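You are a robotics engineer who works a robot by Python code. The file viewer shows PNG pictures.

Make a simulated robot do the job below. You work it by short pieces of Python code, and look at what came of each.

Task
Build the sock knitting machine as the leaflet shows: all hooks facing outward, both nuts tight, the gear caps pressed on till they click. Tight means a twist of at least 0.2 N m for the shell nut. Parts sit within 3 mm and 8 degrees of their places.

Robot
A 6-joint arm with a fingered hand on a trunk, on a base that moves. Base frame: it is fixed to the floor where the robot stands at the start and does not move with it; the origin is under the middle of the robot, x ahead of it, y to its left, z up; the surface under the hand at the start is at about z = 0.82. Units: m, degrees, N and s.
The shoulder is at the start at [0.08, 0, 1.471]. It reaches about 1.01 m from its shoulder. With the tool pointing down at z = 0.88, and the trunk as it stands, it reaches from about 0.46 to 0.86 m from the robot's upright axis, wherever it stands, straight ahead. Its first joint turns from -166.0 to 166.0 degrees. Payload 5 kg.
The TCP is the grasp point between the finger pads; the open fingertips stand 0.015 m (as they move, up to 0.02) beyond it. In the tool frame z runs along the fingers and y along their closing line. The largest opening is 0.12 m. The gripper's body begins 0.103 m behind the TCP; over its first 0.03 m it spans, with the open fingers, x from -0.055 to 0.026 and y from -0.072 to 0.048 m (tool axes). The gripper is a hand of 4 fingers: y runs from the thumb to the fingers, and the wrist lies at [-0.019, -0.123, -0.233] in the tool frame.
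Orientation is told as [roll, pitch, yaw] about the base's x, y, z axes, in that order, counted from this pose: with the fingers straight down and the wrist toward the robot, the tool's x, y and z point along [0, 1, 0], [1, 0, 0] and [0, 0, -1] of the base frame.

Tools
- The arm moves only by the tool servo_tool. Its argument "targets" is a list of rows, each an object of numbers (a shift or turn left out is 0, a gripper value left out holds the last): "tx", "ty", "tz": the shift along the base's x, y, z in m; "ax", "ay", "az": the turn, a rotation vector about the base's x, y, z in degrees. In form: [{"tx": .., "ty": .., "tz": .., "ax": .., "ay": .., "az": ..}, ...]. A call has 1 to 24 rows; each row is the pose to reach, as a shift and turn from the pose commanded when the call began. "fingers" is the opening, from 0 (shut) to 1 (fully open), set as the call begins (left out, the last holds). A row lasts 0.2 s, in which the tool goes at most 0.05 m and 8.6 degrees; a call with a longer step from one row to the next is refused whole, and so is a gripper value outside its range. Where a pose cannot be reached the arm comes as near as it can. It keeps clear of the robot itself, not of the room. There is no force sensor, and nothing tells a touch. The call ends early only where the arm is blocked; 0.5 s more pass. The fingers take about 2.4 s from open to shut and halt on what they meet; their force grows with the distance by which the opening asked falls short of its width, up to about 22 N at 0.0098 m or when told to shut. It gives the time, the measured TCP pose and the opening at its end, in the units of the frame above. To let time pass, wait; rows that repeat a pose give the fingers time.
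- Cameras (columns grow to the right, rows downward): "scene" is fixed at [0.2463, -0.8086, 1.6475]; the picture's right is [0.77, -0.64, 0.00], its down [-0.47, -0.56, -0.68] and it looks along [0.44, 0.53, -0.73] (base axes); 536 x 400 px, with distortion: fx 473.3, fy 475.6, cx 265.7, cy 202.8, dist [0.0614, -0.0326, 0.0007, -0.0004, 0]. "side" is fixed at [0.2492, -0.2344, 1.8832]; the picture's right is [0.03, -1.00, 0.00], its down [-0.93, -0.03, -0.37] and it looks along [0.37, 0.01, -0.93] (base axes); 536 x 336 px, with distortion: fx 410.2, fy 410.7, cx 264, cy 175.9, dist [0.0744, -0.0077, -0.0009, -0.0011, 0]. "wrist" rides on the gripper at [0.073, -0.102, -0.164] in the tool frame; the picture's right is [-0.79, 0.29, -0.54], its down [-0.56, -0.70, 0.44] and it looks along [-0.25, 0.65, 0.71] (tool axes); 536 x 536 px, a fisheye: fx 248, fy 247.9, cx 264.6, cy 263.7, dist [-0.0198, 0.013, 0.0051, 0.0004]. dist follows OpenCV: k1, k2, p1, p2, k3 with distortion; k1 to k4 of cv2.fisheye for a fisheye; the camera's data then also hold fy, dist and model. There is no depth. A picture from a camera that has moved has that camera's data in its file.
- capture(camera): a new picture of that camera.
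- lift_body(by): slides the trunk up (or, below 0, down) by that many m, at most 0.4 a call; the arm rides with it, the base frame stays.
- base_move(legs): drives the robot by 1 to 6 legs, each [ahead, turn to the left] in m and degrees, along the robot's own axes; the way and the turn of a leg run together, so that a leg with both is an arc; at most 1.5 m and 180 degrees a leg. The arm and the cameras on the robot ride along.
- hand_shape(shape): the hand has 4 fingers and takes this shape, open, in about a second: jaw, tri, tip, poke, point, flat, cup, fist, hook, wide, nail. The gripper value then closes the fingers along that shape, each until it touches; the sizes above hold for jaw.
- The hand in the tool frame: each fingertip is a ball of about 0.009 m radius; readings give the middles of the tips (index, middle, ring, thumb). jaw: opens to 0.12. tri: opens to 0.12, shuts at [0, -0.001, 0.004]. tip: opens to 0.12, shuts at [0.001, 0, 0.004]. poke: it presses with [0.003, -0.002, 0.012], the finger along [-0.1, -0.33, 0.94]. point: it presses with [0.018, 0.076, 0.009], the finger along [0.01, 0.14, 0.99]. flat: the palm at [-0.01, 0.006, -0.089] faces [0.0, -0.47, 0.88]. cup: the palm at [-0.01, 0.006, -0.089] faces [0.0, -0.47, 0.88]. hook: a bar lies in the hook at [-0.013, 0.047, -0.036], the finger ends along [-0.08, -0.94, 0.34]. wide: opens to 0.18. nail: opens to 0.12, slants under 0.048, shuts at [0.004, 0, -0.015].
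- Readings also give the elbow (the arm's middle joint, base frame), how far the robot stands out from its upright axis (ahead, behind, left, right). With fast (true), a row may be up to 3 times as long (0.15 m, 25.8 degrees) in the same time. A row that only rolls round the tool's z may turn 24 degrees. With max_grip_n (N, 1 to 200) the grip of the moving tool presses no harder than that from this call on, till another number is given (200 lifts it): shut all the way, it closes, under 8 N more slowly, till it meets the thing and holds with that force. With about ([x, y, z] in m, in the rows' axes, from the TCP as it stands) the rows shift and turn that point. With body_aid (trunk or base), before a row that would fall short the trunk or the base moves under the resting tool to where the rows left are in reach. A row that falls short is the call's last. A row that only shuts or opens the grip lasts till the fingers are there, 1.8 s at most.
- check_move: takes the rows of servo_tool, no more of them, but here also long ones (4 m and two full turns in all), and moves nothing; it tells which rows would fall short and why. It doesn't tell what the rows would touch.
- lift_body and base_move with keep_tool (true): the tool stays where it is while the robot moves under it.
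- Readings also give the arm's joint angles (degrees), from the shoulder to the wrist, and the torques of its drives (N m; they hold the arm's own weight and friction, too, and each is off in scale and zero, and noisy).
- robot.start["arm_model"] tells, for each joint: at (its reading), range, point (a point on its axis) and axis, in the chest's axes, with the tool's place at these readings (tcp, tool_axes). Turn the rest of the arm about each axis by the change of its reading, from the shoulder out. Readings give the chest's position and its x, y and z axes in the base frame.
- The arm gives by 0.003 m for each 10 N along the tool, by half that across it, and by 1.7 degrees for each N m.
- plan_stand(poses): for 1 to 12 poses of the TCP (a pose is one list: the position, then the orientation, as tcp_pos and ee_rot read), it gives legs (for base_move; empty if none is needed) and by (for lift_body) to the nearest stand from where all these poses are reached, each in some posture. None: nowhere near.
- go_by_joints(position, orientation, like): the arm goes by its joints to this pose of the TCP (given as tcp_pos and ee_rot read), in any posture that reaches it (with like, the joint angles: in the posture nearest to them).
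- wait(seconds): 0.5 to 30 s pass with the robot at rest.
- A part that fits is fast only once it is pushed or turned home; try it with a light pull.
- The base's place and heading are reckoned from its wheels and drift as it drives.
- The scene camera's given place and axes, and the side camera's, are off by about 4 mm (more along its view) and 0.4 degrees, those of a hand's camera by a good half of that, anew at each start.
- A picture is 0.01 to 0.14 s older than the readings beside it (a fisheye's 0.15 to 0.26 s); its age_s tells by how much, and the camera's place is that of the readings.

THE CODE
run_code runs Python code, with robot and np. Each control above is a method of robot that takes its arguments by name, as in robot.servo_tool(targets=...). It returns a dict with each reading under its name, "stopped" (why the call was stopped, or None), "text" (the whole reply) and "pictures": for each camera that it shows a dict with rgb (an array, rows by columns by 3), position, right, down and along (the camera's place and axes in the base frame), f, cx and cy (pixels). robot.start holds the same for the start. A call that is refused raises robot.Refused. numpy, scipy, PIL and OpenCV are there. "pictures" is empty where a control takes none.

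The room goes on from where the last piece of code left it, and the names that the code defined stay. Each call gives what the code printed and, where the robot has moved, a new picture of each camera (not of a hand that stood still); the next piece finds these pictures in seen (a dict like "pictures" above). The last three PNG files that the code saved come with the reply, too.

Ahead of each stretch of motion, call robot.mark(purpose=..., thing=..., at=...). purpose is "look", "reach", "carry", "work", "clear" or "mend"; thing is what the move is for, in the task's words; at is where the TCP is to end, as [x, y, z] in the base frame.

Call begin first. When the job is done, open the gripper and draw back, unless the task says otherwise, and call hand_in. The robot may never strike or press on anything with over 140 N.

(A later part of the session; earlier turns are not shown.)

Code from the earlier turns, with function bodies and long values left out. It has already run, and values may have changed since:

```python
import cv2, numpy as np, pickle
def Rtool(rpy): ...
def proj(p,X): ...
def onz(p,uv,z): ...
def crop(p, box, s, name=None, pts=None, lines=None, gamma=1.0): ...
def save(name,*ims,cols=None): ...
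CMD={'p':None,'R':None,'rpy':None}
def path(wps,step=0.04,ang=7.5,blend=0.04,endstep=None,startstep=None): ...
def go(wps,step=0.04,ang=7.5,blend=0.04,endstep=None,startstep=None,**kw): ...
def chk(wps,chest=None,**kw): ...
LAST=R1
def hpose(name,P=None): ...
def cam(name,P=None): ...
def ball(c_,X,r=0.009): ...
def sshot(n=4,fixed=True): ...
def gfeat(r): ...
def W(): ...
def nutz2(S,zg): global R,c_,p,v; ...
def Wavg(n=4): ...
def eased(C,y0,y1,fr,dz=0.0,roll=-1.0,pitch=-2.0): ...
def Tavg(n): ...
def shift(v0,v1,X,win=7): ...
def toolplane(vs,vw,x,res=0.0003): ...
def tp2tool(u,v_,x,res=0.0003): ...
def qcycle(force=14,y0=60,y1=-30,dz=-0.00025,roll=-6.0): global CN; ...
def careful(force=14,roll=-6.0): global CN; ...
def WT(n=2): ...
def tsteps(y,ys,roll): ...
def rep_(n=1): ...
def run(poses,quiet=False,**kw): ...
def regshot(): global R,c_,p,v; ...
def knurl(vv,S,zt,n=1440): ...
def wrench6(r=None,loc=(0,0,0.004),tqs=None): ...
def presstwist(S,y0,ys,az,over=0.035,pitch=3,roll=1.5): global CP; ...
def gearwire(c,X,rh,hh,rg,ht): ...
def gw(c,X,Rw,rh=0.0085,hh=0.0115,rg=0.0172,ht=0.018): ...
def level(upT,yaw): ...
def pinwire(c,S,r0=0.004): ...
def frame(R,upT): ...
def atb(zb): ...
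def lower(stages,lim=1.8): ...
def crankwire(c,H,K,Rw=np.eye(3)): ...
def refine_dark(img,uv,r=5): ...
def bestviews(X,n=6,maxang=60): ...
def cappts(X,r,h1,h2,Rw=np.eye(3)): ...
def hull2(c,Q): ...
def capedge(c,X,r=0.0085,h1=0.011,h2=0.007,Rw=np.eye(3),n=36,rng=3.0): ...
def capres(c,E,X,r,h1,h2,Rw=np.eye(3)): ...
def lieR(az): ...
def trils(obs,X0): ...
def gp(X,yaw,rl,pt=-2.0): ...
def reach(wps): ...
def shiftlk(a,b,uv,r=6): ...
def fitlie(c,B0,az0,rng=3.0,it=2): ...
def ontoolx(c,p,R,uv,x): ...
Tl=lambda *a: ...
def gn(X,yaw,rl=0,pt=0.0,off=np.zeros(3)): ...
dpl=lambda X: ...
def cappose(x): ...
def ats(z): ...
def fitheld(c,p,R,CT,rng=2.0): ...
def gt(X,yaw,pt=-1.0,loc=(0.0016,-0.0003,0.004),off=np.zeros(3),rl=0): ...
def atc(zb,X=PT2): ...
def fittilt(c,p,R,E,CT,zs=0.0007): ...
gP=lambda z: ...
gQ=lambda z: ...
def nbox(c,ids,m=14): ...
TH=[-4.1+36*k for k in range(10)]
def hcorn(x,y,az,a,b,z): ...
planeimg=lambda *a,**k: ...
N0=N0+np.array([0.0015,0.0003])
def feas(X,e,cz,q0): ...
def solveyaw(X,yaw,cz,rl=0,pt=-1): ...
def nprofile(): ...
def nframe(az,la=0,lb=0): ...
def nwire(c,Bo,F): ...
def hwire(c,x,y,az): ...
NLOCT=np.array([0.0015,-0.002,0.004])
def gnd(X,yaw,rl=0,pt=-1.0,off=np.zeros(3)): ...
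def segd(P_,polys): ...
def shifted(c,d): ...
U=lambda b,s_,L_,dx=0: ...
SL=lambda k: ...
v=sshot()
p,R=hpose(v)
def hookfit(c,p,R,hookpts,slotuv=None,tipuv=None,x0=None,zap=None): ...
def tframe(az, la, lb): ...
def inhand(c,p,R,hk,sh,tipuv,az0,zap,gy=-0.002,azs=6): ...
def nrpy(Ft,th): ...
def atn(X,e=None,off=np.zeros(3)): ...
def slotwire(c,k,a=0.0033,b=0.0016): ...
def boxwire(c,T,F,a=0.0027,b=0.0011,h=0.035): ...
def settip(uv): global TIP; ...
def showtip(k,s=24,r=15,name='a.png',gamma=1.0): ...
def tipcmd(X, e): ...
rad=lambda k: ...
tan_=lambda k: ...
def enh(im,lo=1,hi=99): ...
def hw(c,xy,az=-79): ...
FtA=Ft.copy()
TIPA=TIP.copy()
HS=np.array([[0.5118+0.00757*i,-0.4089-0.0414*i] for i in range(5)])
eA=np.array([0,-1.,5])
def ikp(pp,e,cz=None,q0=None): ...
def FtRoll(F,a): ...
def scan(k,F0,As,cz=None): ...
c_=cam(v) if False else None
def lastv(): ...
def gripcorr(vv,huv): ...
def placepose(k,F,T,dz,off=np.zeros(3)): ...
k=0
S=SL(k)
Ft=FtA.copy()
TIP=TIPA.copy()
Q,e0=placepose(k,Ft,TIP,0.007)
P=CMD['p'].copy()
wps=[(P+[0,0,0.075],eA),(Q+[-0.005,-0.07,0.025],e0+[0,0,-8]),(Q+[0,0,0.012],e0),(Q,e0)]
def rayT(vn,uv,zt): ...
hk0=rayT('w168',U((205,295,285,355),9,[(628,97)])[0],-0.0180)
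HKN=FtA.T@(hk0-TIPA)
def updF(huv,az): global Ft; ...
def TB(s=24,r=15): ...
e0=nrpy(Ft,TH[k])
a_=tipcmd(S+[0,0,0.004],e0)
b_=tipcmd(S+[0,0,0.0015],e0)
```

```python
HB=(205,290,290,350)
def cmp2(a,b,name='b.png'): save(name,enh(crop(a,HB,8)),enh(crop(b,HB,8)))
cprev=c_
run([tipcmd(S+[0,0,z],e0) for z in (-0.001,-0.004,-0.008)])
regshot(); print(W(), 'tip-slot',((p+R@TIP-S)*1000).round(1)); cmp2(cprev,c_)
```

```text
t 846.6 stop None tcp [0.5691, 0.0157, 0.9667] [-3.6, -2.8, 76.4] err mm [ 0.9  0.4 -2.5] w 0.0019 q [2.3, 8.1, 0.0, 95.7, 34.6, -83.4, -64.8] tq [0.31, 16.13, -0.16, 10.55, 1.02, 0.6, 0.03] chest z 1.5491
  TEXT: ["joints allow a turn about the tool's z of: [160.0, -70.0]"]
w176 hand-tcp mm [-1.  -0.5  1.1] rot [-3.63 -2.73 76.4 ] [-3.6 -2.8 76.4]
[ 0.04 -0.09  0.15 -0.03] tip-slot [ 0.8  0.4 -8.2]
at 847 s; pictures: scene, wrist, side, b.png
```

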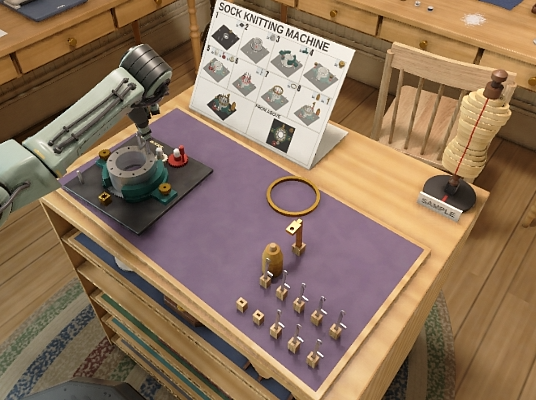

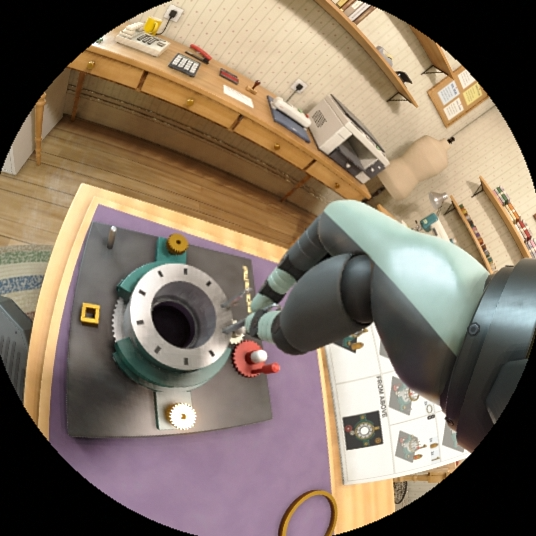

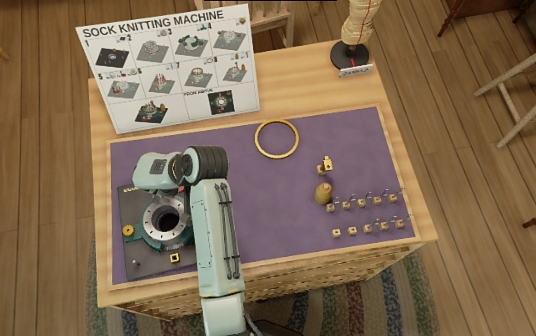

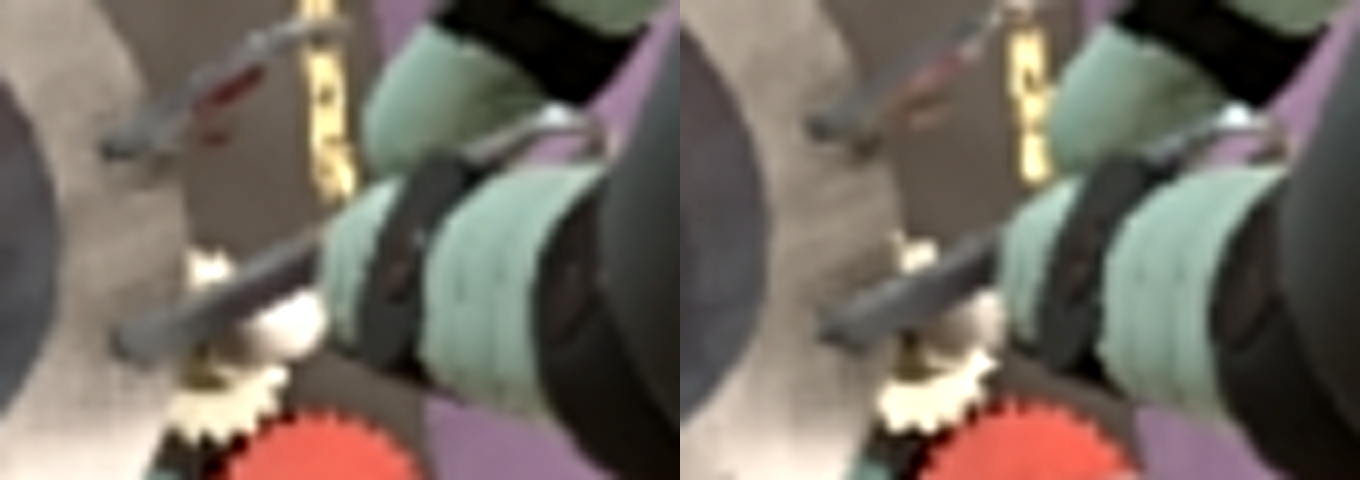

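```python
cprev=c_
robot.mark(purpose='clear',thing='needle',at=(CMD['p']+[0,0,0.03]).round(3).tolist())
P=CMD['p'].copy()
run([(P+[0,0,-0.0005],e0),(P+[0,0,-0.001],e0)],fingers=0.085)
regshot(); cmp2(cprev,c_)
def rayX(vn,uv,xt):
    c=cam(vn); pp,RR=hpose(vn); X=onz(c,np.array(uv,float),0.0); o=np.array(c['position'])
    d=RR.T@(X-o); o=RR.T@(o-pp); return o+d*(xt-o[0])/d[0]
pts=[(241,340),(249,353),(258,357),(275,359),(283,365),(298,366),(310,362),(330,353),(350,342)]
for u in pts: print(u, rayX('w172',u,0.0).round(4))
save('a.png',crop(cam('w172'),(220,240,400,390),6,pts=pts))
```

```text
t 848.8 stop None tcp [0.569, 0.017, 0.9669] [-3.6, -2.8, 76.4] err mm [ 0.8  1.7 -1.3] w 0.0102 q [2.1, 8.0, 0.0, 95.7, 34.5, -83.2, -64.8] tq [0.45, 16.89, -0.18, 10.71, 1.01, 0.49, 0.09] chest z 1.5491
  TEXT: ["joints allow a turn about the tool's z of: [160.0, -70.0]"]
w177 hand-tcp mm [-1.4 -0.8 -1.2] rot [-3.74 -2.61 76.42] [-3.6 -2.8 76.4]
(241, 340) [ 0.     -0.0183  0.0252]
(249, 353) [ 0.     -0.0359 -0.0003]
(258, 357) [ 0.     -0.0421 -0.017 ]
(275, 359) [ 0.     -0.0474 -0.0399]
(283, 365) [ 0.     -0.0531 -0.0504]
(298, 366) [ 0.     -0.0558 -0.0646]
(310, 362) [ 0.     -0.0551 -0.0736]
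(330, 353) [ 0.     -0.0529 -0.0867]
(350, 342) [ 0.     -0.0502 -0.0984]
at 849 s; pictures: scene, wrist, side, b.png, a.png
```

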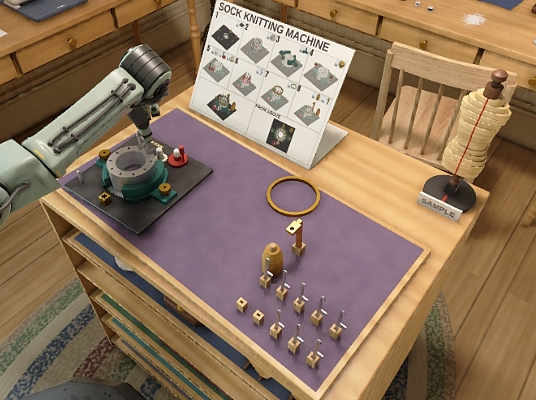

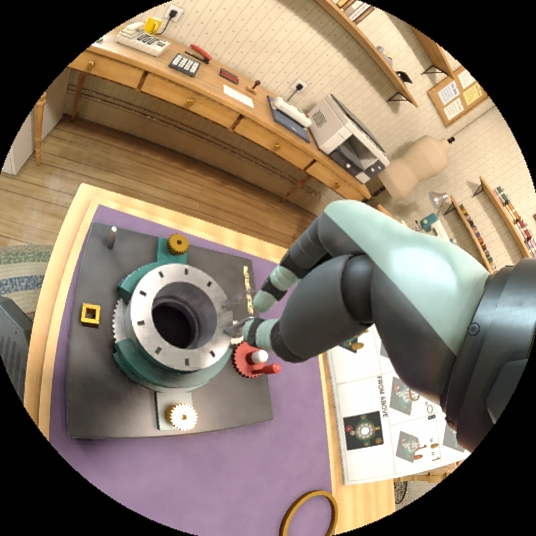

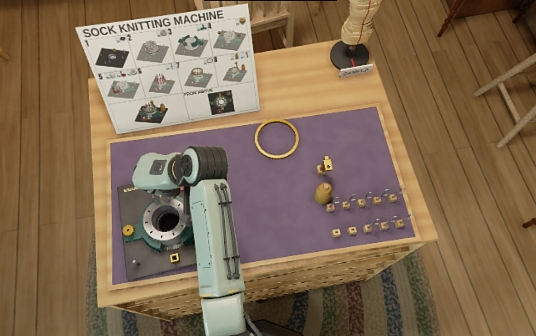

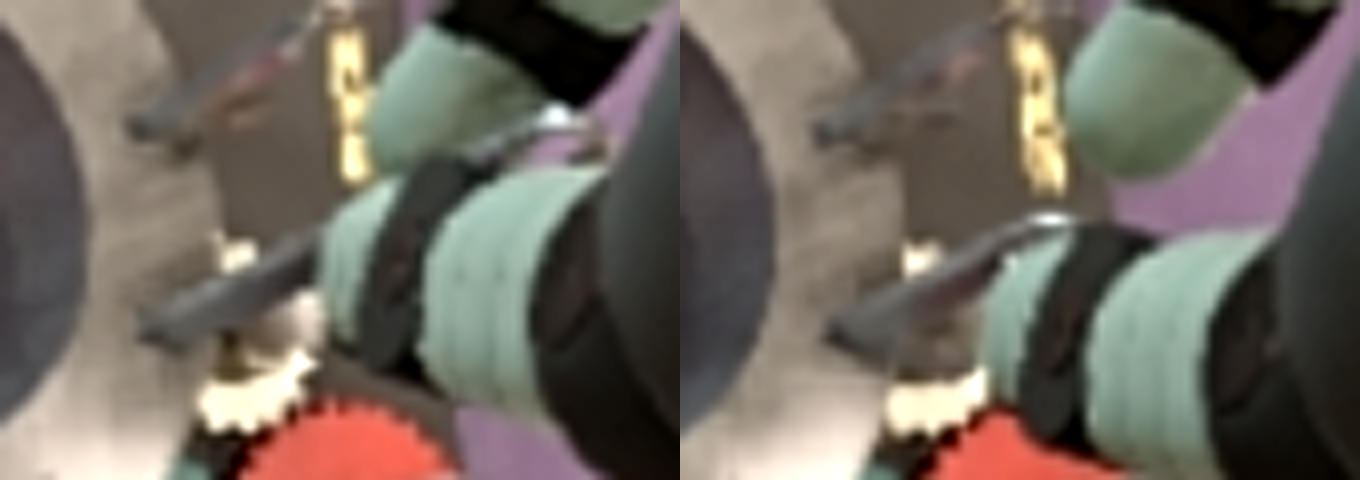

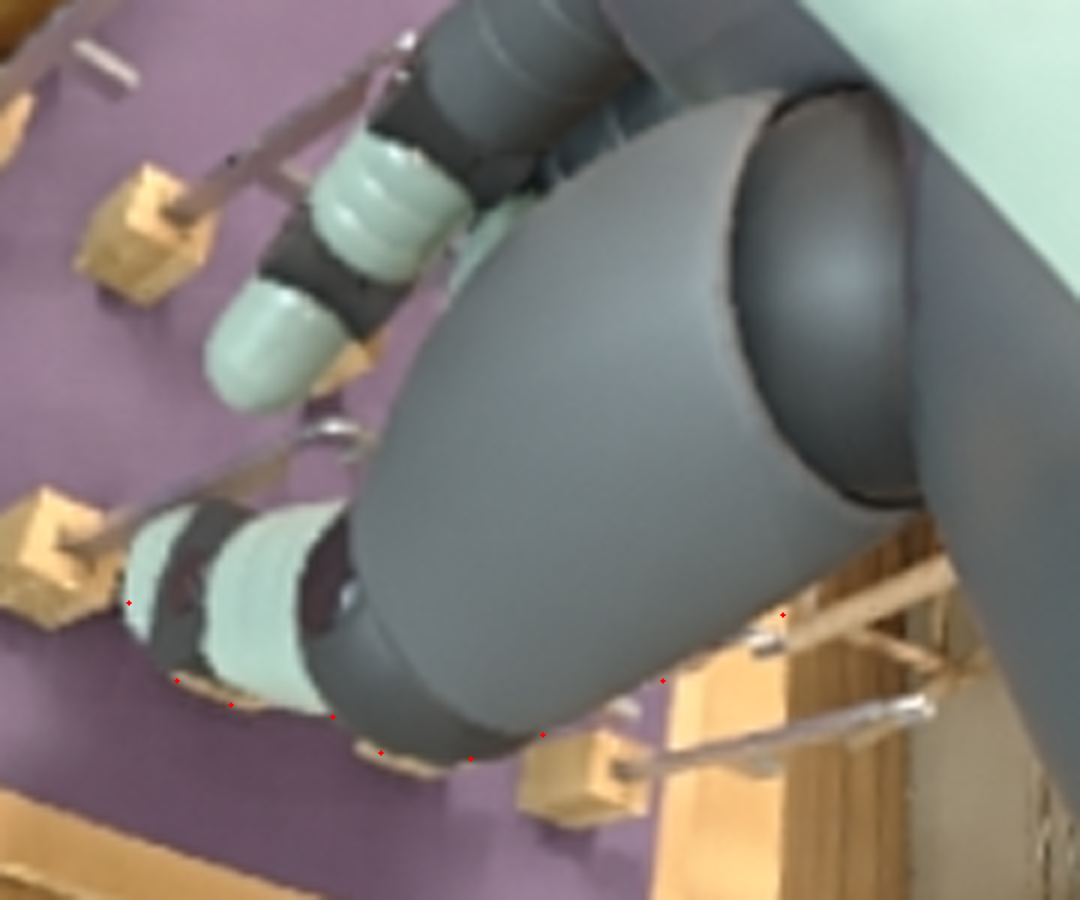

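```python
XG=np.c_[HS+[0.0013,-0.0032],np.full(5,0.8998)]
def pickpose(X,e,loc=NLOCT): return np.array(X)-Rtool(e)@loc, np.array(e,float)
for i in [2,3,4]:
  for yaw in [-168,-172,-175]:
    for rl in [8,12,16,20]:
        pp,e=pickpose(XG[i],[rl,-1,yaw]); out=[]
        for dz in [0,0.02,0.035,0.05]:
            r=ikp(pp+[0,0,dz],e,None,[30,50,0,30,-20,-110,140]); out.append((float(round(r[0][3])),float(round(r[0][5],1)),float(round(r[0][6])),float(round(r[1],4))))
        print(i,yaw,rl,out)
```

```text
2 -168 8 [(51.0, -108.8, 145.0, 0.0), (56.0, -112.4, 143.0, 0.0), (60.0, -114.9, 142.0, 0.0), (63.0, -115.0, 140.0, 0.0135)]
2 -168 12 [(53.0, -108.1, 148.0, 0.0), (58.0, -111.5, 145.0, 0.0), (61.0, -113.9, 144.0, 0.0), (64.0, -115.0, 142.0, 0.0073)]
2 -168 16 [(55.0, -107.2, 150.0, 0.0), (60.0, -110.5, 148.0, 0.0), (63.0, -112.8, 146.0, 0.0), (66.0, -115.0, 145.0, 0.0005)]
2 -168 20 [(56.0, -106.1, 153.0, 0.0), (61.0, -109.4, 151.0, 0.0), (64.0, -111.7, 149.0, 0.0), (67.0, -113.8, 147.0, 0.0)]
2 -172 8 [(48.0, -109.2, 149.0, 0.0), (53.0, -113.0, 147.0, 0.0), (57.0, -115.0, 145.0, 0.0038), (60.0, -115.0, 144.0, 0.0184)]
2 -172 12 [(50.0, -108.6, 151.0, 0.0), (55.0, -112.3, 149.0, 0.0), (59.0, -114.8, 148.0, 0.0), (62.0, -115.0, 146.0, 0.0129)]
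2 -172 16 [(51.0, -107.8, 154.0, 0.0), (57.0, -111.4, 152.0, 0.0), (60.0, -113.8, 150.0, 0.0), (63.0, -115.0, 149.0, 0.0068)]
2 -172 20 [(52.0, -107.0, 157.0, 0.0), (57.0, -110.4, 155.0, 0.0), (61.0, -112.8, 153.0, 0.0), (64.0, -115.0, 151.0, 0.0003)]
2 -175 8 [(46.0, -109.4, 152.0, 0.0), (51.0, -113.4, 150.0, 0.0), (55.0, -115.0, 148.0, 0.0063), (58.0, -115.0, 147.0, 0.0214)]
2 -175 12 [(48.0, -108.9, 154.0, 0.0), (53.0, -112.7, 152.0, 0.0), (57.0, -115.0, 151.0, 0.0019), (60.0, -115.0, 149.0, 0.0164)]
2 -175 16 [(49.0, -108.2, 157.0, 0.0), (54.0, -111.9, 155.0, 0.0), (58.0, -114.5, 153.0, 0.0), (61.0, -115.0, 152.0, 0.0108)]
2 -175 20 [(50.0, -107.4, 160.0, 0.0), (55.0, -111.0, 158.0, 0.0), (58.0, -113.5, 156.0, 0.0), (62.0, -115.0, 154.0, 0.0048)]
3 -168 8 [(41.0, -103.3, 144.0, 0.0), (47.0, -107.4, 142.0, 0.0), (51.0, -110.2, 140.0, 0.0), (55.0, -112.8, 139.0, 0.0)]
3 -168 12 [(44.0, -102.9, 147.0, 0.0), (50.0, -106.8, 144.0, 0.0), (54.0, -109.4, 142.0, 0.0), (57.0, -111.9, 141.0, 0.0)]
3 -168 16 [(46.0, -102.3, 149.0, 0.0), (52.0, -106.0, 147.0, 0.0), (56.0, -108.5, 145.0, 0.0), (59.0, -110.8, 143.0, 0.0)]
3 -168 20 [(48.0, -101.5, 152.0, 0.0), (54.0, -105.0, 149.0, 0.0), (57.0, -107.4, 148.0, 0.0), (61.0, -109.7, 146.0, 0.0)]
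3 -172 8 [(36.0, -103.0, 148.0, 0.0), (44.0, -107.7, 146.0, 0.0), (48.0, -110.6, 144.0, 0.0), (52.0, -113.4, 143.0, 0.0)]
3 -172 12 [(40.0, -103.0, 151.0, 0.0), (46.0, -107.2, 148.0, 0.0), (50.0, -110.1, 146.0, 0.0), (54.0, -112.6, 145.0, 0.0)]
3 -172 16 [(42.0, -102.6, 153.0, 0.0), (48.0, -106.6, 151.0, 0.0), (52.0, -109.3, 149.0, 0.0), (56.0, -111.8, 147.0, 0.0)]
3 -172 20 [(44.0, -101.9, 156.0, 0.0), (50.0, -105.7, 153.0, 0.0), (54.0, -108.3, 152.0, 0.0), (57.0, -110.7, 150.0, 0.0)]
3 -175 8 [(33.0, -102.5, 152.0, 0.0), (41.0, -107.6, 149.0, 0.0), (45.0, -110.8, 147.0, 0.0), (49.0, -113.7, 146.0, 0.0)]
3 -175 12 [(36.0, -102.7, 154.0, 0.0), (43.0, -107.4, 151.0, 0.0), (48.0, -110.4, 150.0, 0.0), (52.0, -113.1, 148.0, 0.0)]
3 -175 16 [(38.0, -102.5, 156.0, 0.0), (45.0, -106.8, 154.0, 0.0), (50.0, -109.7, 152.0, 0.0), (53.0, -112.3, 150.0, 0.0)]
3 -175 20 [(40.0, -102.0, 159.0, 0.0), (47.0, -106.1, 157.0, 0.0), (51.0, -108.9, 155.0, 0.0), (54.0, -111.4, 153.0, 0.0)]
4 -168 8 [(21.0, -93.3, 146.0, 0.0), (34.0, -100.4, 142.0, 0.0), (39.0, -104.0, 140.0, 0.0), (44.0, -107.1, 138.0, 0.0)]
4 -168 12 [(29.0, -95.4, 148.0, 0.0), (38.0, -100.7, 144.0, 0.0), (43.0, -103.8, 142.0, 0.0), (48.0, -106.6, 140.0, 0.0)]
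4 -168 16 [(34.0, -95.8, 150.0, 0.0), (42.0, -100.4, 147.0, 0.0), (46.0, -103.3, 144.0, 0.0), (50.0, -105.9, 143.0, 0.0)]
4 -168 20 [(37.0, -95.5, 152.0, 0.0), (44.0, -99.7, 149.0, 0.0), (49.0, -102.4, 147.0, 0.0), (52.0, -104.9, 145.0, 0.0)]
4 -172 8 [(2.0, -83.3, 155.0, 0.0048), (27.0, -99.1, 147.0, 0.0), (34.0, -103.6, 145.0, 0.0), (40.0, -107.1, 143.0, 0.0)]
4 -172 12 [(18.0, -92.1, 154.0, 0.0), (33.0, -100.2, 149.0, 0.0), (39.0, -103.8, 147.0, 0.0), (43.0, -107.0, 145.0, 0.0)]
4 -172 16 [(26.0, -94.4, 155.0, 0.0), (36.0, -100.3, 151.0, 0.0), (42.0, -103.6, 149.0, 0.0), (46.0, -106.4, 147.0, 0.0)]
4 -172 20 [(30.0, -94.7, 157.0, 0.0), (39.0, -99.9, 154.0, 0.0), (44.0, -102.9, 151.0, 0.0), (48.0, -105.7, 149.0, 0.0)]
4 -175 8 [(19.0, -95.7, 152.0, 0.0124), (18.0, -96.3, 151.0, 0.0), (30.0, -102.8, 148.0, 0.0), (36.0, -106.8, 146.0, 0.0)]
4 -175 12 [(15.0, -92.2, 156.0, 0.007), (27.0, -99.0, 152.0, 0.0), (35.0, -103.5, 150.0, 0.0), (40.0, -106.9, 148.0, 0.0)]
4 -175 16 [(11.0, -88.9, 161.0, 0.0004), (31.0, -99.7, 155.0, 0.0), (38.0, -103.5, 152.0, 0.0), (43.0, -106.6, 150.0, 0.0)]
4 -175 20 [(21.0, -92.7, 162.0, 0.0), (34.0, -99.6, 157.0, 0.0), (40.0, -103.0, 155.0, 0.0), (45.0, -106.0, 152.0, 0.0)]
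at 849 s; pictures: none, as the robot has not moved
```

```python
def ikpath(poses,q0,cz=None):
    q=np.array(q0,float); out=[]
    for pp,e in poses:
        q,er=ikp(pp,e,cz,q); out.append((q.copy(),er))
    return out
for yaw in range(-60,-176,-15):
    out=[]
    for rl in [8,16,24]:
        pp,e=pickpose(XG[2],[rl,-1,yaw]); zs=[]
        q=[30,30,0,70,-20,-105,-yaw-40]
        for dz in np.arange(0,0.12,0.005):
            q,er=ikp(pp+[0,0,dz],e,None,q)
            if er<3e-4: zs.append(dz)
        out.append((round(float(min(zs)),3),round(float(max(zs)),3)) if zs else None)
    print(yaw,out)
```

```text
-60 [(0.0, 0.115), (0.0, 0.115), (0.0, 0.115)]
-75 [(0.0, 0.115), (0.0, 0.115), (0.0, 0.115)]
-90 [(0.0, 0.115), (0.0, 0.115), (0.0, 0.115)]
-105 [(0.0, 0.115), (0.0, 0.115), (0.0, 0.115)]
-120 [(0.0, 0.115), (0.0, 0.115), (0.0, 0.115)]
-135 [(0.0, 0.115), (0.0, 0.115), (0.0, 0.115)]
-150 [(0.0, 0.07), (0.0, 0.105), (0.0, 0.115)]
-165 [(0.0, 0.035), (0.0, 0.055), (0.0, 0.075)]
at 849 s; pictures: none, as the robot has not moved
```

```python
eB=np.array([16,-1.,-170])
P2,_=pickpose(XG[2],eB)
robot.mark(purpose='reach',thing='needle',at=P2.round(3).tolist())
P=CMD['p'].copy()
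wps=[(P+[0,0,0.03],e0),(np.array([0.55,-0.22,1.0]),[6,-1,-40]),(P2+[-0.003,0.025,0.068],[16,-1,-145]),(P2+[0,0,0.036],eB),(P2,eB)]
chk(wps,step=0.045,ang=8,blend=0.025,endstep=0.01,startstep=0.015)
ps=path(wps,step=0.045,ang=8,blend=0.025,endstep=0.01,startstep=0.015)
for pp,e in ps[-12:]: print((pp-P2).round(4),np.round(e,1))
```

```text
rows 34 max ik err 0.0 qmin [   2.   -9.    0.   53.  -42. -114.  -63.] qmax [ 33.  28.   0. 120.  35. -73. 152.] max dq 8.0
[0.0097 0.1412 0.0815] [ 11.3  -1.  -95.8]
[0.0077 0.1225 0.0793] [  12.1   -1.  -103.7]
[0.0056 0.1038 0.0771] [  12.8   -1.  -111.6]
[0.0036 0.0851 0.075 ] [  13.6   -1.  -119.5]
[0.0015 0.0665 0.0728] [  14.3   -1.  -127.4]
[-0.0005  0.0478  0.0706] [  15.1   -1.  -135.3]
[-0.0024  0.0297  0.0681] [  15.8   -1.  -143.3]
[-0.0023  0.0188  0.06  ] [  16.    -1.  -151.2]
[-0.0013  0.0108  0.0499] [  16.    -1.  -159.2]
[-0.0004  0.0034  0.04  ] [  16.    -1.  -166.6]
[0.     0.     0.0161] [  16.   -1. -170.]
[0. 0. 0.] [  16.   -1. -170.]
at 849 s; pictures: none, as the robot has not moved
```

```python
def fly(ps,**kw):
    n=len(ps)
    if n>24:
        m=max(n-24,min(8,n//2)); run(ps[:m],quiet=True); run(ps[m:],**kw)
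    else: run(ps,**kw)
ps=ps[:-2]+[(P2+[0,0,h],eB) for h in (0.024,0.010,0.002)]
fly(ps,fingers=0.16)
sshot(); vv=lastv(); print(hpose(vv)[0]-P2)
save('a.png',crop(cam(vv),(200,270,310,360),9))
```

```text
t 857.4 stop None tcp [0.5259, -0.4924, 0.9032] [16.0, -0.9, -170.5] err mm [ 0.   0.3 -2.1] w 0.019 q [33.2, 28.4, 0.0, 53.0, -31.5, -107.6, 152.8] tq [0.81, 22.84, -0.32, 7.68, -0.61, -0.93, 0.06] chest z 1.5491
  TEXT: ["joints allow a turn about the tool's z of: [20.0, -310.0]"]
w178 hand-tcp mm [-0.2 -2.2  0.5] rot [  16.     -0.73 -170.31] [  16.    -0.9 -170.5]
[-0.0003 -0.     -0.0001]
at 858 s; pictures: scene, wrist, side, a.png
```

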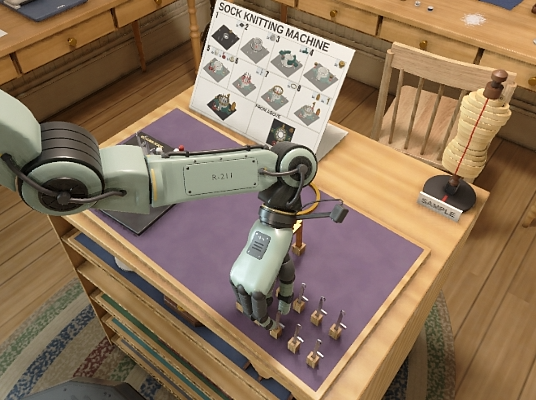

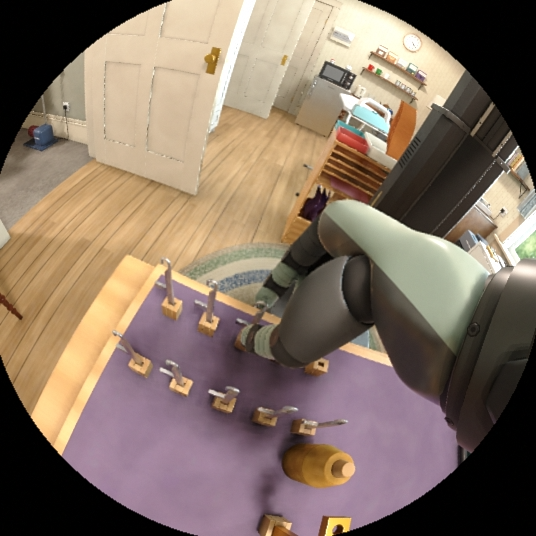

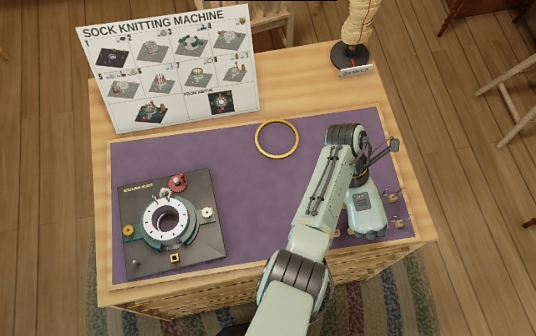

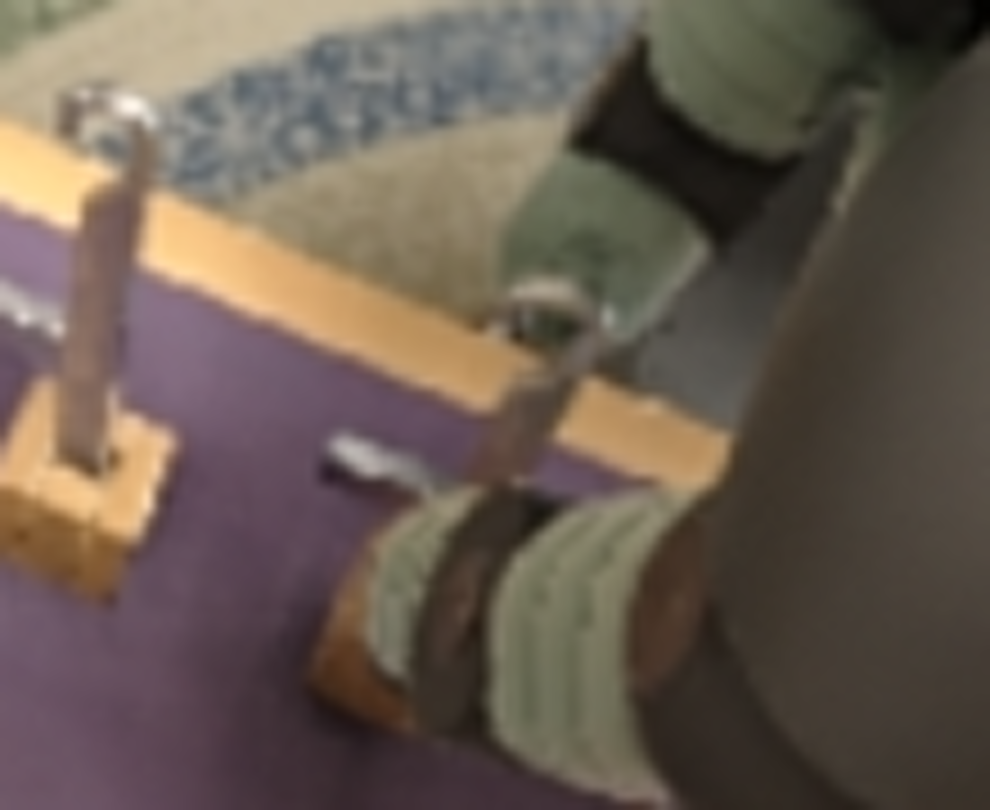

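```python
c=cam(vv); pp,RR=hpose(vv)
fw=np.array([np.cos(np.radians(-79.6)),np.sin(np.radians(-79.6)),0])
ap=onz(c,U((200,270,310,360),9,[(553,292)])[0],0.9226); print('apex',ap,'-> grip',ap-0.003*fw, 'XG',XG[2])
ap3=onz(c,U((200,270,310,360),9,[(108,100)])[0],0.9226); print('apex3',ap3,'-> grip',ap3-0.003*fw,'XG',XG[3])
L=[]
for i in [2,3,4]:
    F=nframe(-79.6,3,0); Bo=XG[i]-F[:,2]*0.0668
    L+=nwire(c,Bo,F); L+=hw(c,HS[i])
L+=[ball(c,pp+RR@np.array(t)) for t in (LAST['fingertips'][0],LAST['fingertips'][3])]
save('a.png',crop(c,(150,250,290,360),9,lines=L))
L=[]
for i in range(5,10): L+=hw(c,N0[i])
save('b.png',crop(c,(105,325,365,445),5,lines=L))
```

```text
apex [ 0.5281 -0.4996  0.9226] -> grip [ 0.5275 -0.4967  0.9226] XG [ 0.5282 -0.4949  0.8998]
apex3 [ 0.5358 -0.5398  0.9226] -> grip [ 0.5352 -0.5368  0.9226] XG [ 0.5358 -0.5363  0.8998]
at 858 s; pictures: a.png, b.png
```

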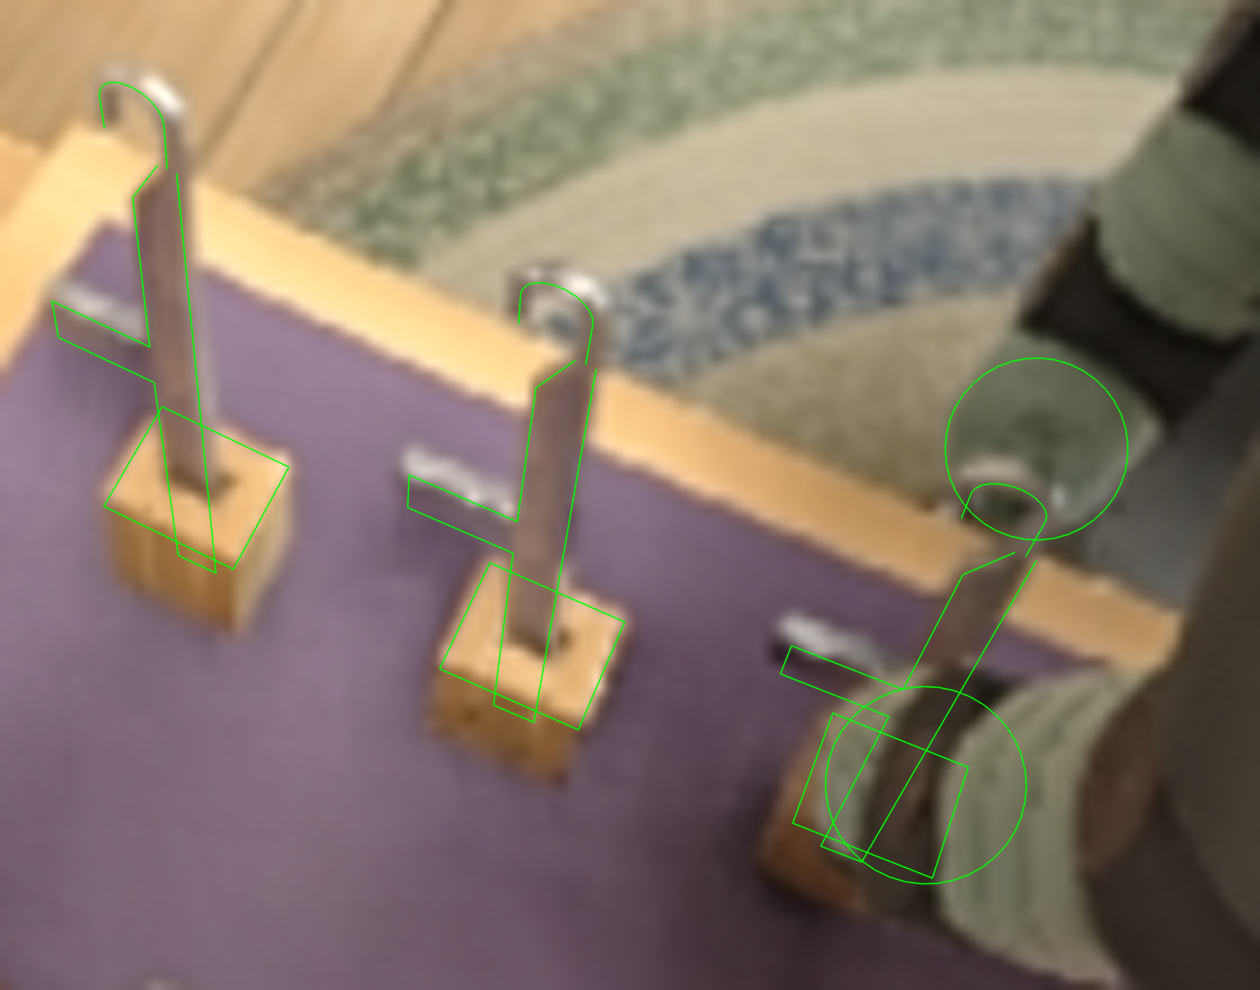

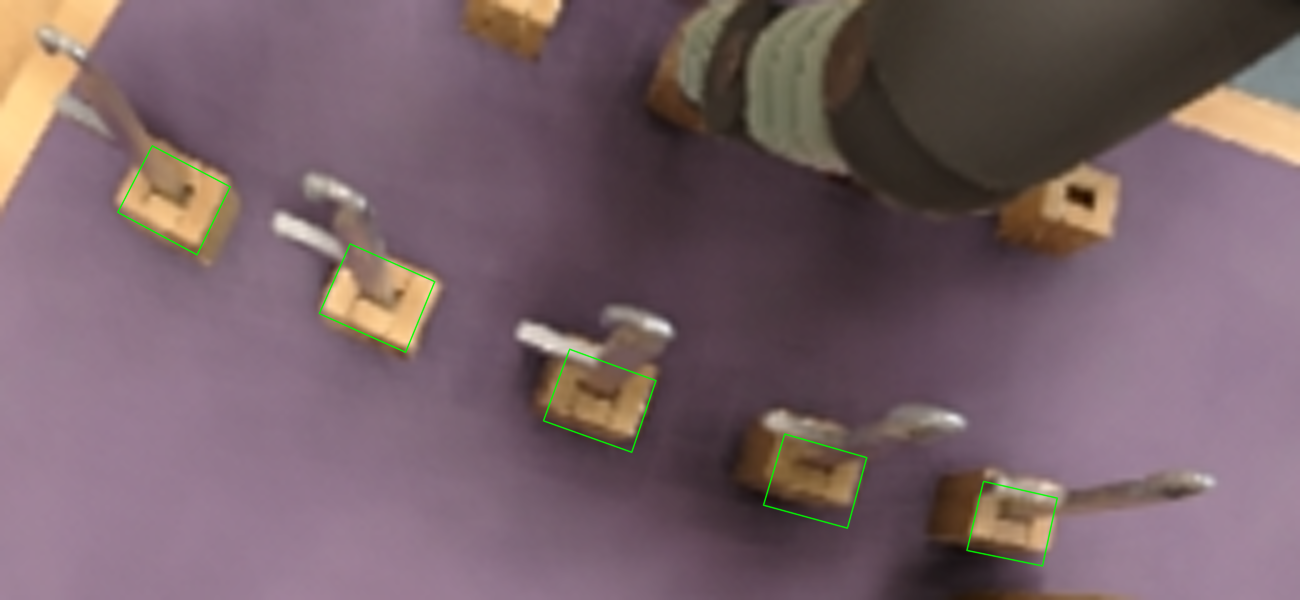

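```python
H2=np.array([onz(c,u,0.8521) for u in U((105,325,365,445),5,[(1013,513),(815,465),(597,389),(383,292),(175,190)])]); print(H2.round(4), np.diff(H2,axis=0).round(4))
P=CMD['p'].copy()
run([(P,eB)]*3,fingers=0,max_grip_n=4)
cprev=c
sshot(); vv=lastv()
save('a.png',crop(cprev,(215,280,295,355),9),crop(cam(vv),(215,280,295,355),9))
```

```text
[[ 0.5804 -0.3965  0.8521]
 [ 0.5887 -0.4372  0.8521]
 [ 0.5959 -0.4792  0.8521]
 [ 0.602  -0.5203  0.8521]
 [ 0.6099 -0.5615  0.8521]] [[ 0.0083 -0.0407  0.    ]
 [ 0.0071 -0.042   0.    ]
 [ 0.0061 -0.0412  0.    ]
 [ 0.0079 -0.0412  0.    ]]
t 859.6 stop None tcp [0.5255, -0.4921, 0.9032] [16.0, -0.9, -170.5] err mm [-0.4  0.6 -2.1] w 0.0 q [33.2, 28.3, 0.0, 53.1, -31.5, -107.7, 152.7] tq [0.3, 24.17, -0.25, 8.37, -0.73, -0.65, 0.06] chest z 1.5491
  TEXT: ["joints allow a turn about the tool's z of: [20.0, -310.0]"]
w179 hand-tcp mm [-0.2 -2.1  0.4] rot [  16.     -0.74 -170.31] [  16.    -0.9 -170.5]
at 860 s; pictures: scene, wrist, side, a.png
```

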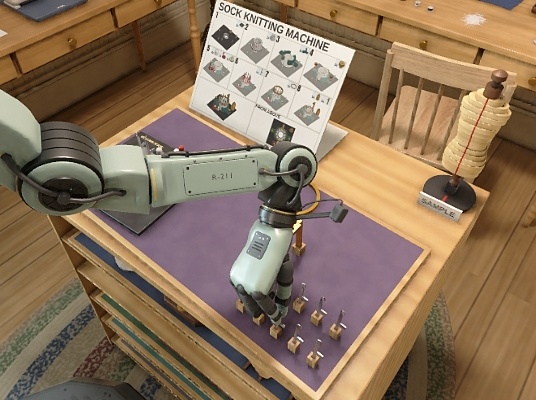

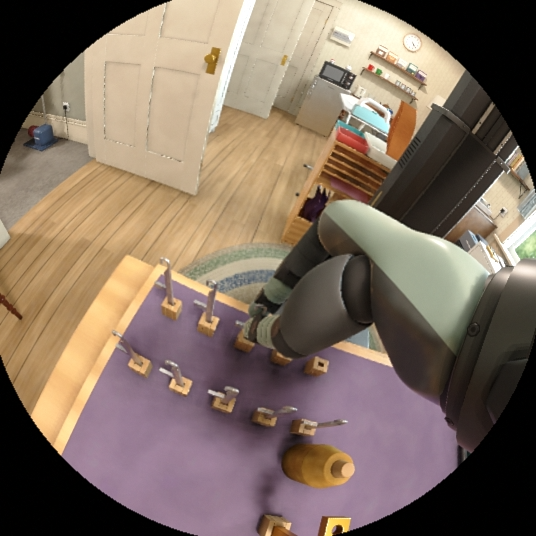

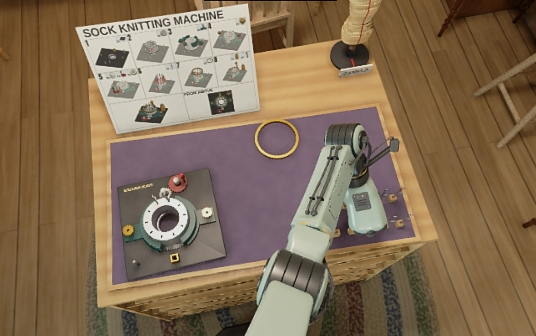

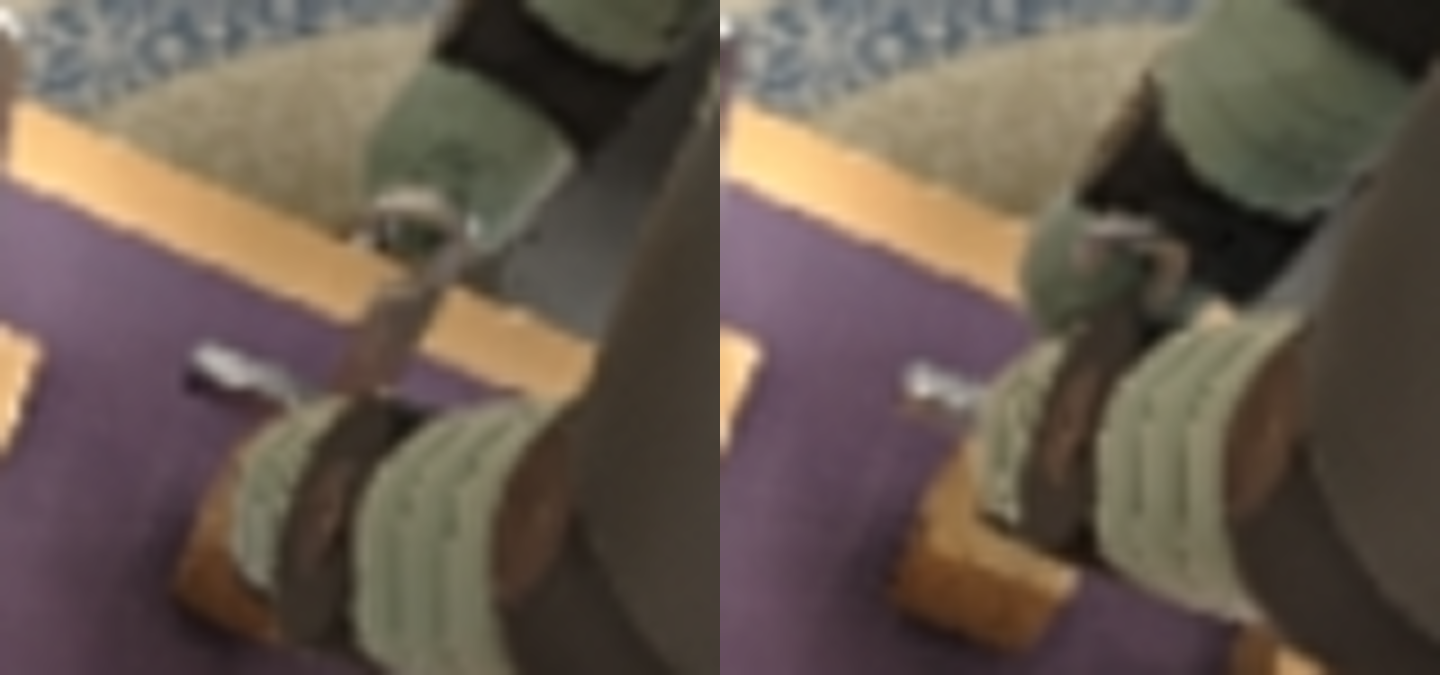

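```python
pp,RR=hpose(vv)
Fw=nframe(-79.6,3,0); Ft=RR.T@Fw; print(Ft)
def tiltset(F,ty,az):
    u=F[:,2].copy(); u[1]=ty; u/=np.linalg.norm(u)
    x=np.array([np.cos(np.radians(az)),np.sin(np.radians(az)),0]); x-=u*(u@x); x/=np.linalg.norm(x)
    return np.c_[x,np.cross(u,x),u]
AZB=-6
Ft=tiltset(Ft,0.05,AZB); TIP=np.array([0.0011,-0.002,0.0046])-0.0668*Ft[:,2]; print(TIP)
k=2; S=SL(k)
Q,e0=placepose(k,Ft,TIP,0.011); print(Q,e0)
P=CMD['p'].copy()
lift=[(P+[0,0,h],eB) for h in (0.004,0.011,0.02,0.031)]
robot.mark(purpose='carry',thing='needle',at=(Q-[0,0,0.019]).round(3).tolist())
run(lift,quiet=True)
wps=[(P+[-0.003,0.025,0.068],[16,-1,-145]),(np.array([0.52,-0.2,1.0]),[18,-2,-70]),(Q+[-0.008,-0.04,0.018],e0+[0,0,-5]),(Q+[0,0,0.008],e0),(Q,e0)]
kw=dict(step=0.04,ang=7.5,blend=0.025,endstep=0.008,startstep=0.02)
chk(wps,**kw)
fly(path(wps,**kw))
regshot(); showtip(k,name='a.png')
save('b.png',enh(crop(c_,(215,280,295,360),10)))
```

```text
[[ 0.9455 -0.0096  0.3255]
 [-0.0148 -0.9998  0.0136]
 [ 0.3253 -0.0177 -0.9454]]
[-0.0206 -0.0053  0.0677]
[0.5399 0.0593 0.9865] [ 19.0001  -2.8627 -29.4065]
rows 22 max ik err 0.0 qmin [ -29.  -12.    0.   66.  -43. -113.   77.] qmax [ 32.  24.   0. 120. -33. -76. 143.] max dq 7.4
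t 866.1 stop None tcp [0.5403, 0.0587, 0.9862] [19.3, -2.6, -29.6] err mm [ 0.4 -0.6 -0.3] w 0.0 q [-29.2, -3.0, 0.0, 108.4, -32.3, -76.1, 77.2] tq [0.16, 11.17, -0.32, 10.72, -0.62, 0.95, 0.09] chest z 1.5491
  TEXT: ["joints allow a turn about the tool's z of: [60.0, -190.0]"]
w180 hand-tcp mm [ 0.7 -0.9 -0.6] rot [ 19.2   -2.46 -29.56] [ 19.3  -2.5 -29.6]
box (230, 331, 260, 361) x 24 tip-slot [ 0.4 -0.   8.9]
at 867 s; pictures: scene, wrist, side, a.png, b.png
```

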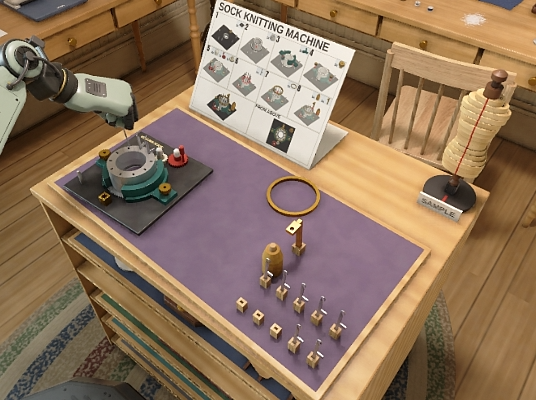

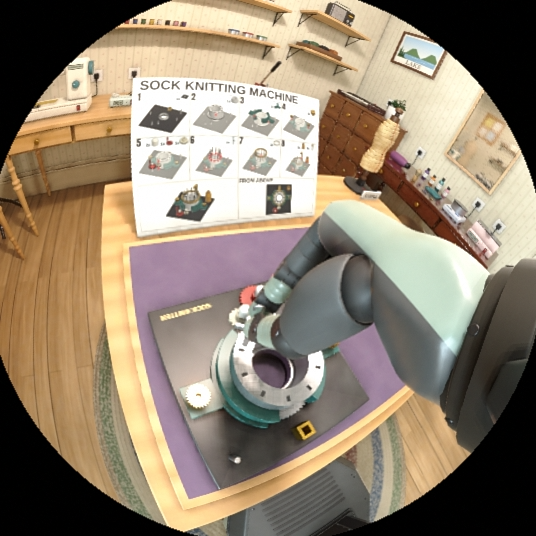

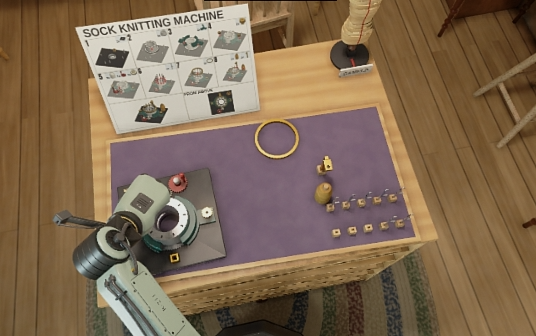

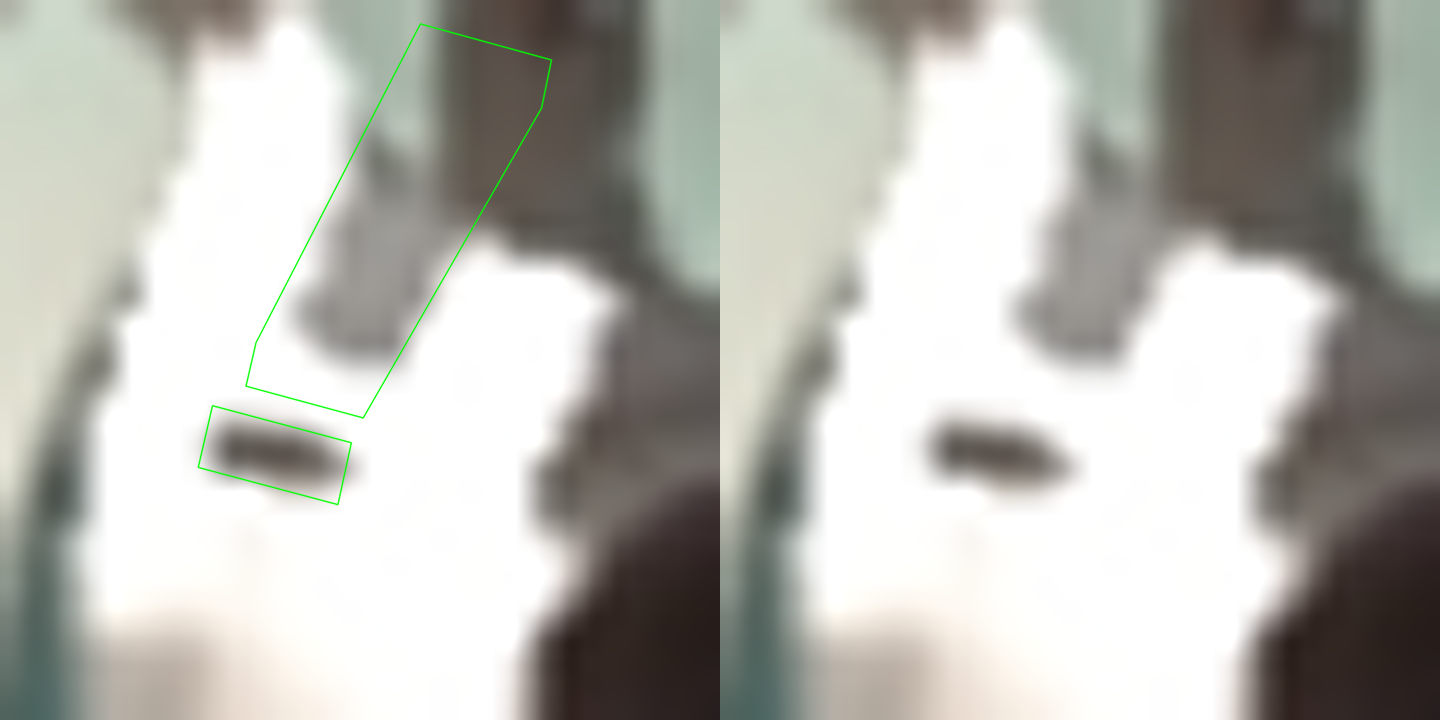

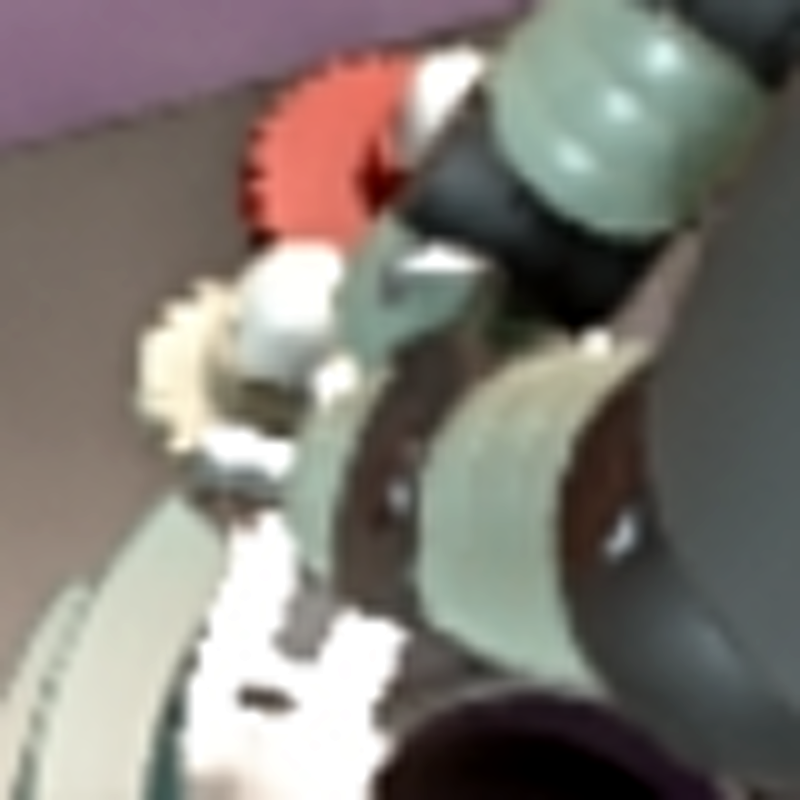

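```python
settip(U((230,331,260,361),24,[(347,337)])[0])
HKA=HKN.copy(); HKB=np.array([0.0016,0,0.0903]); HKN=HKB
updF(U((215,280,295,360),10,[(440,257)])[0],AZB)
print(TIP); showtip(k,name='a.png')
def showneedle(name='b.png',box=(215,280,295,360),s=10):
    save(name,enh(crop(c_,box,s,lines=nwire(c_,p+R@TIP,R@Ft))))
showneedle()
```

```text
tip moved [-0.9  2.7 -0.2] tip-slot [ 2.3 -2.1  8.9]
up in tool [ 0.3653 -0.0254 -0.9306] rpy [ 21.43   1.45 -27.98]
[-0.0215 -0.0027  0.0675]
box (232, 330, 262, 360) x 24 tip-slot [ 2.3 -2.1  8.9]
at 867 s; pictures: a.png, b.png
```

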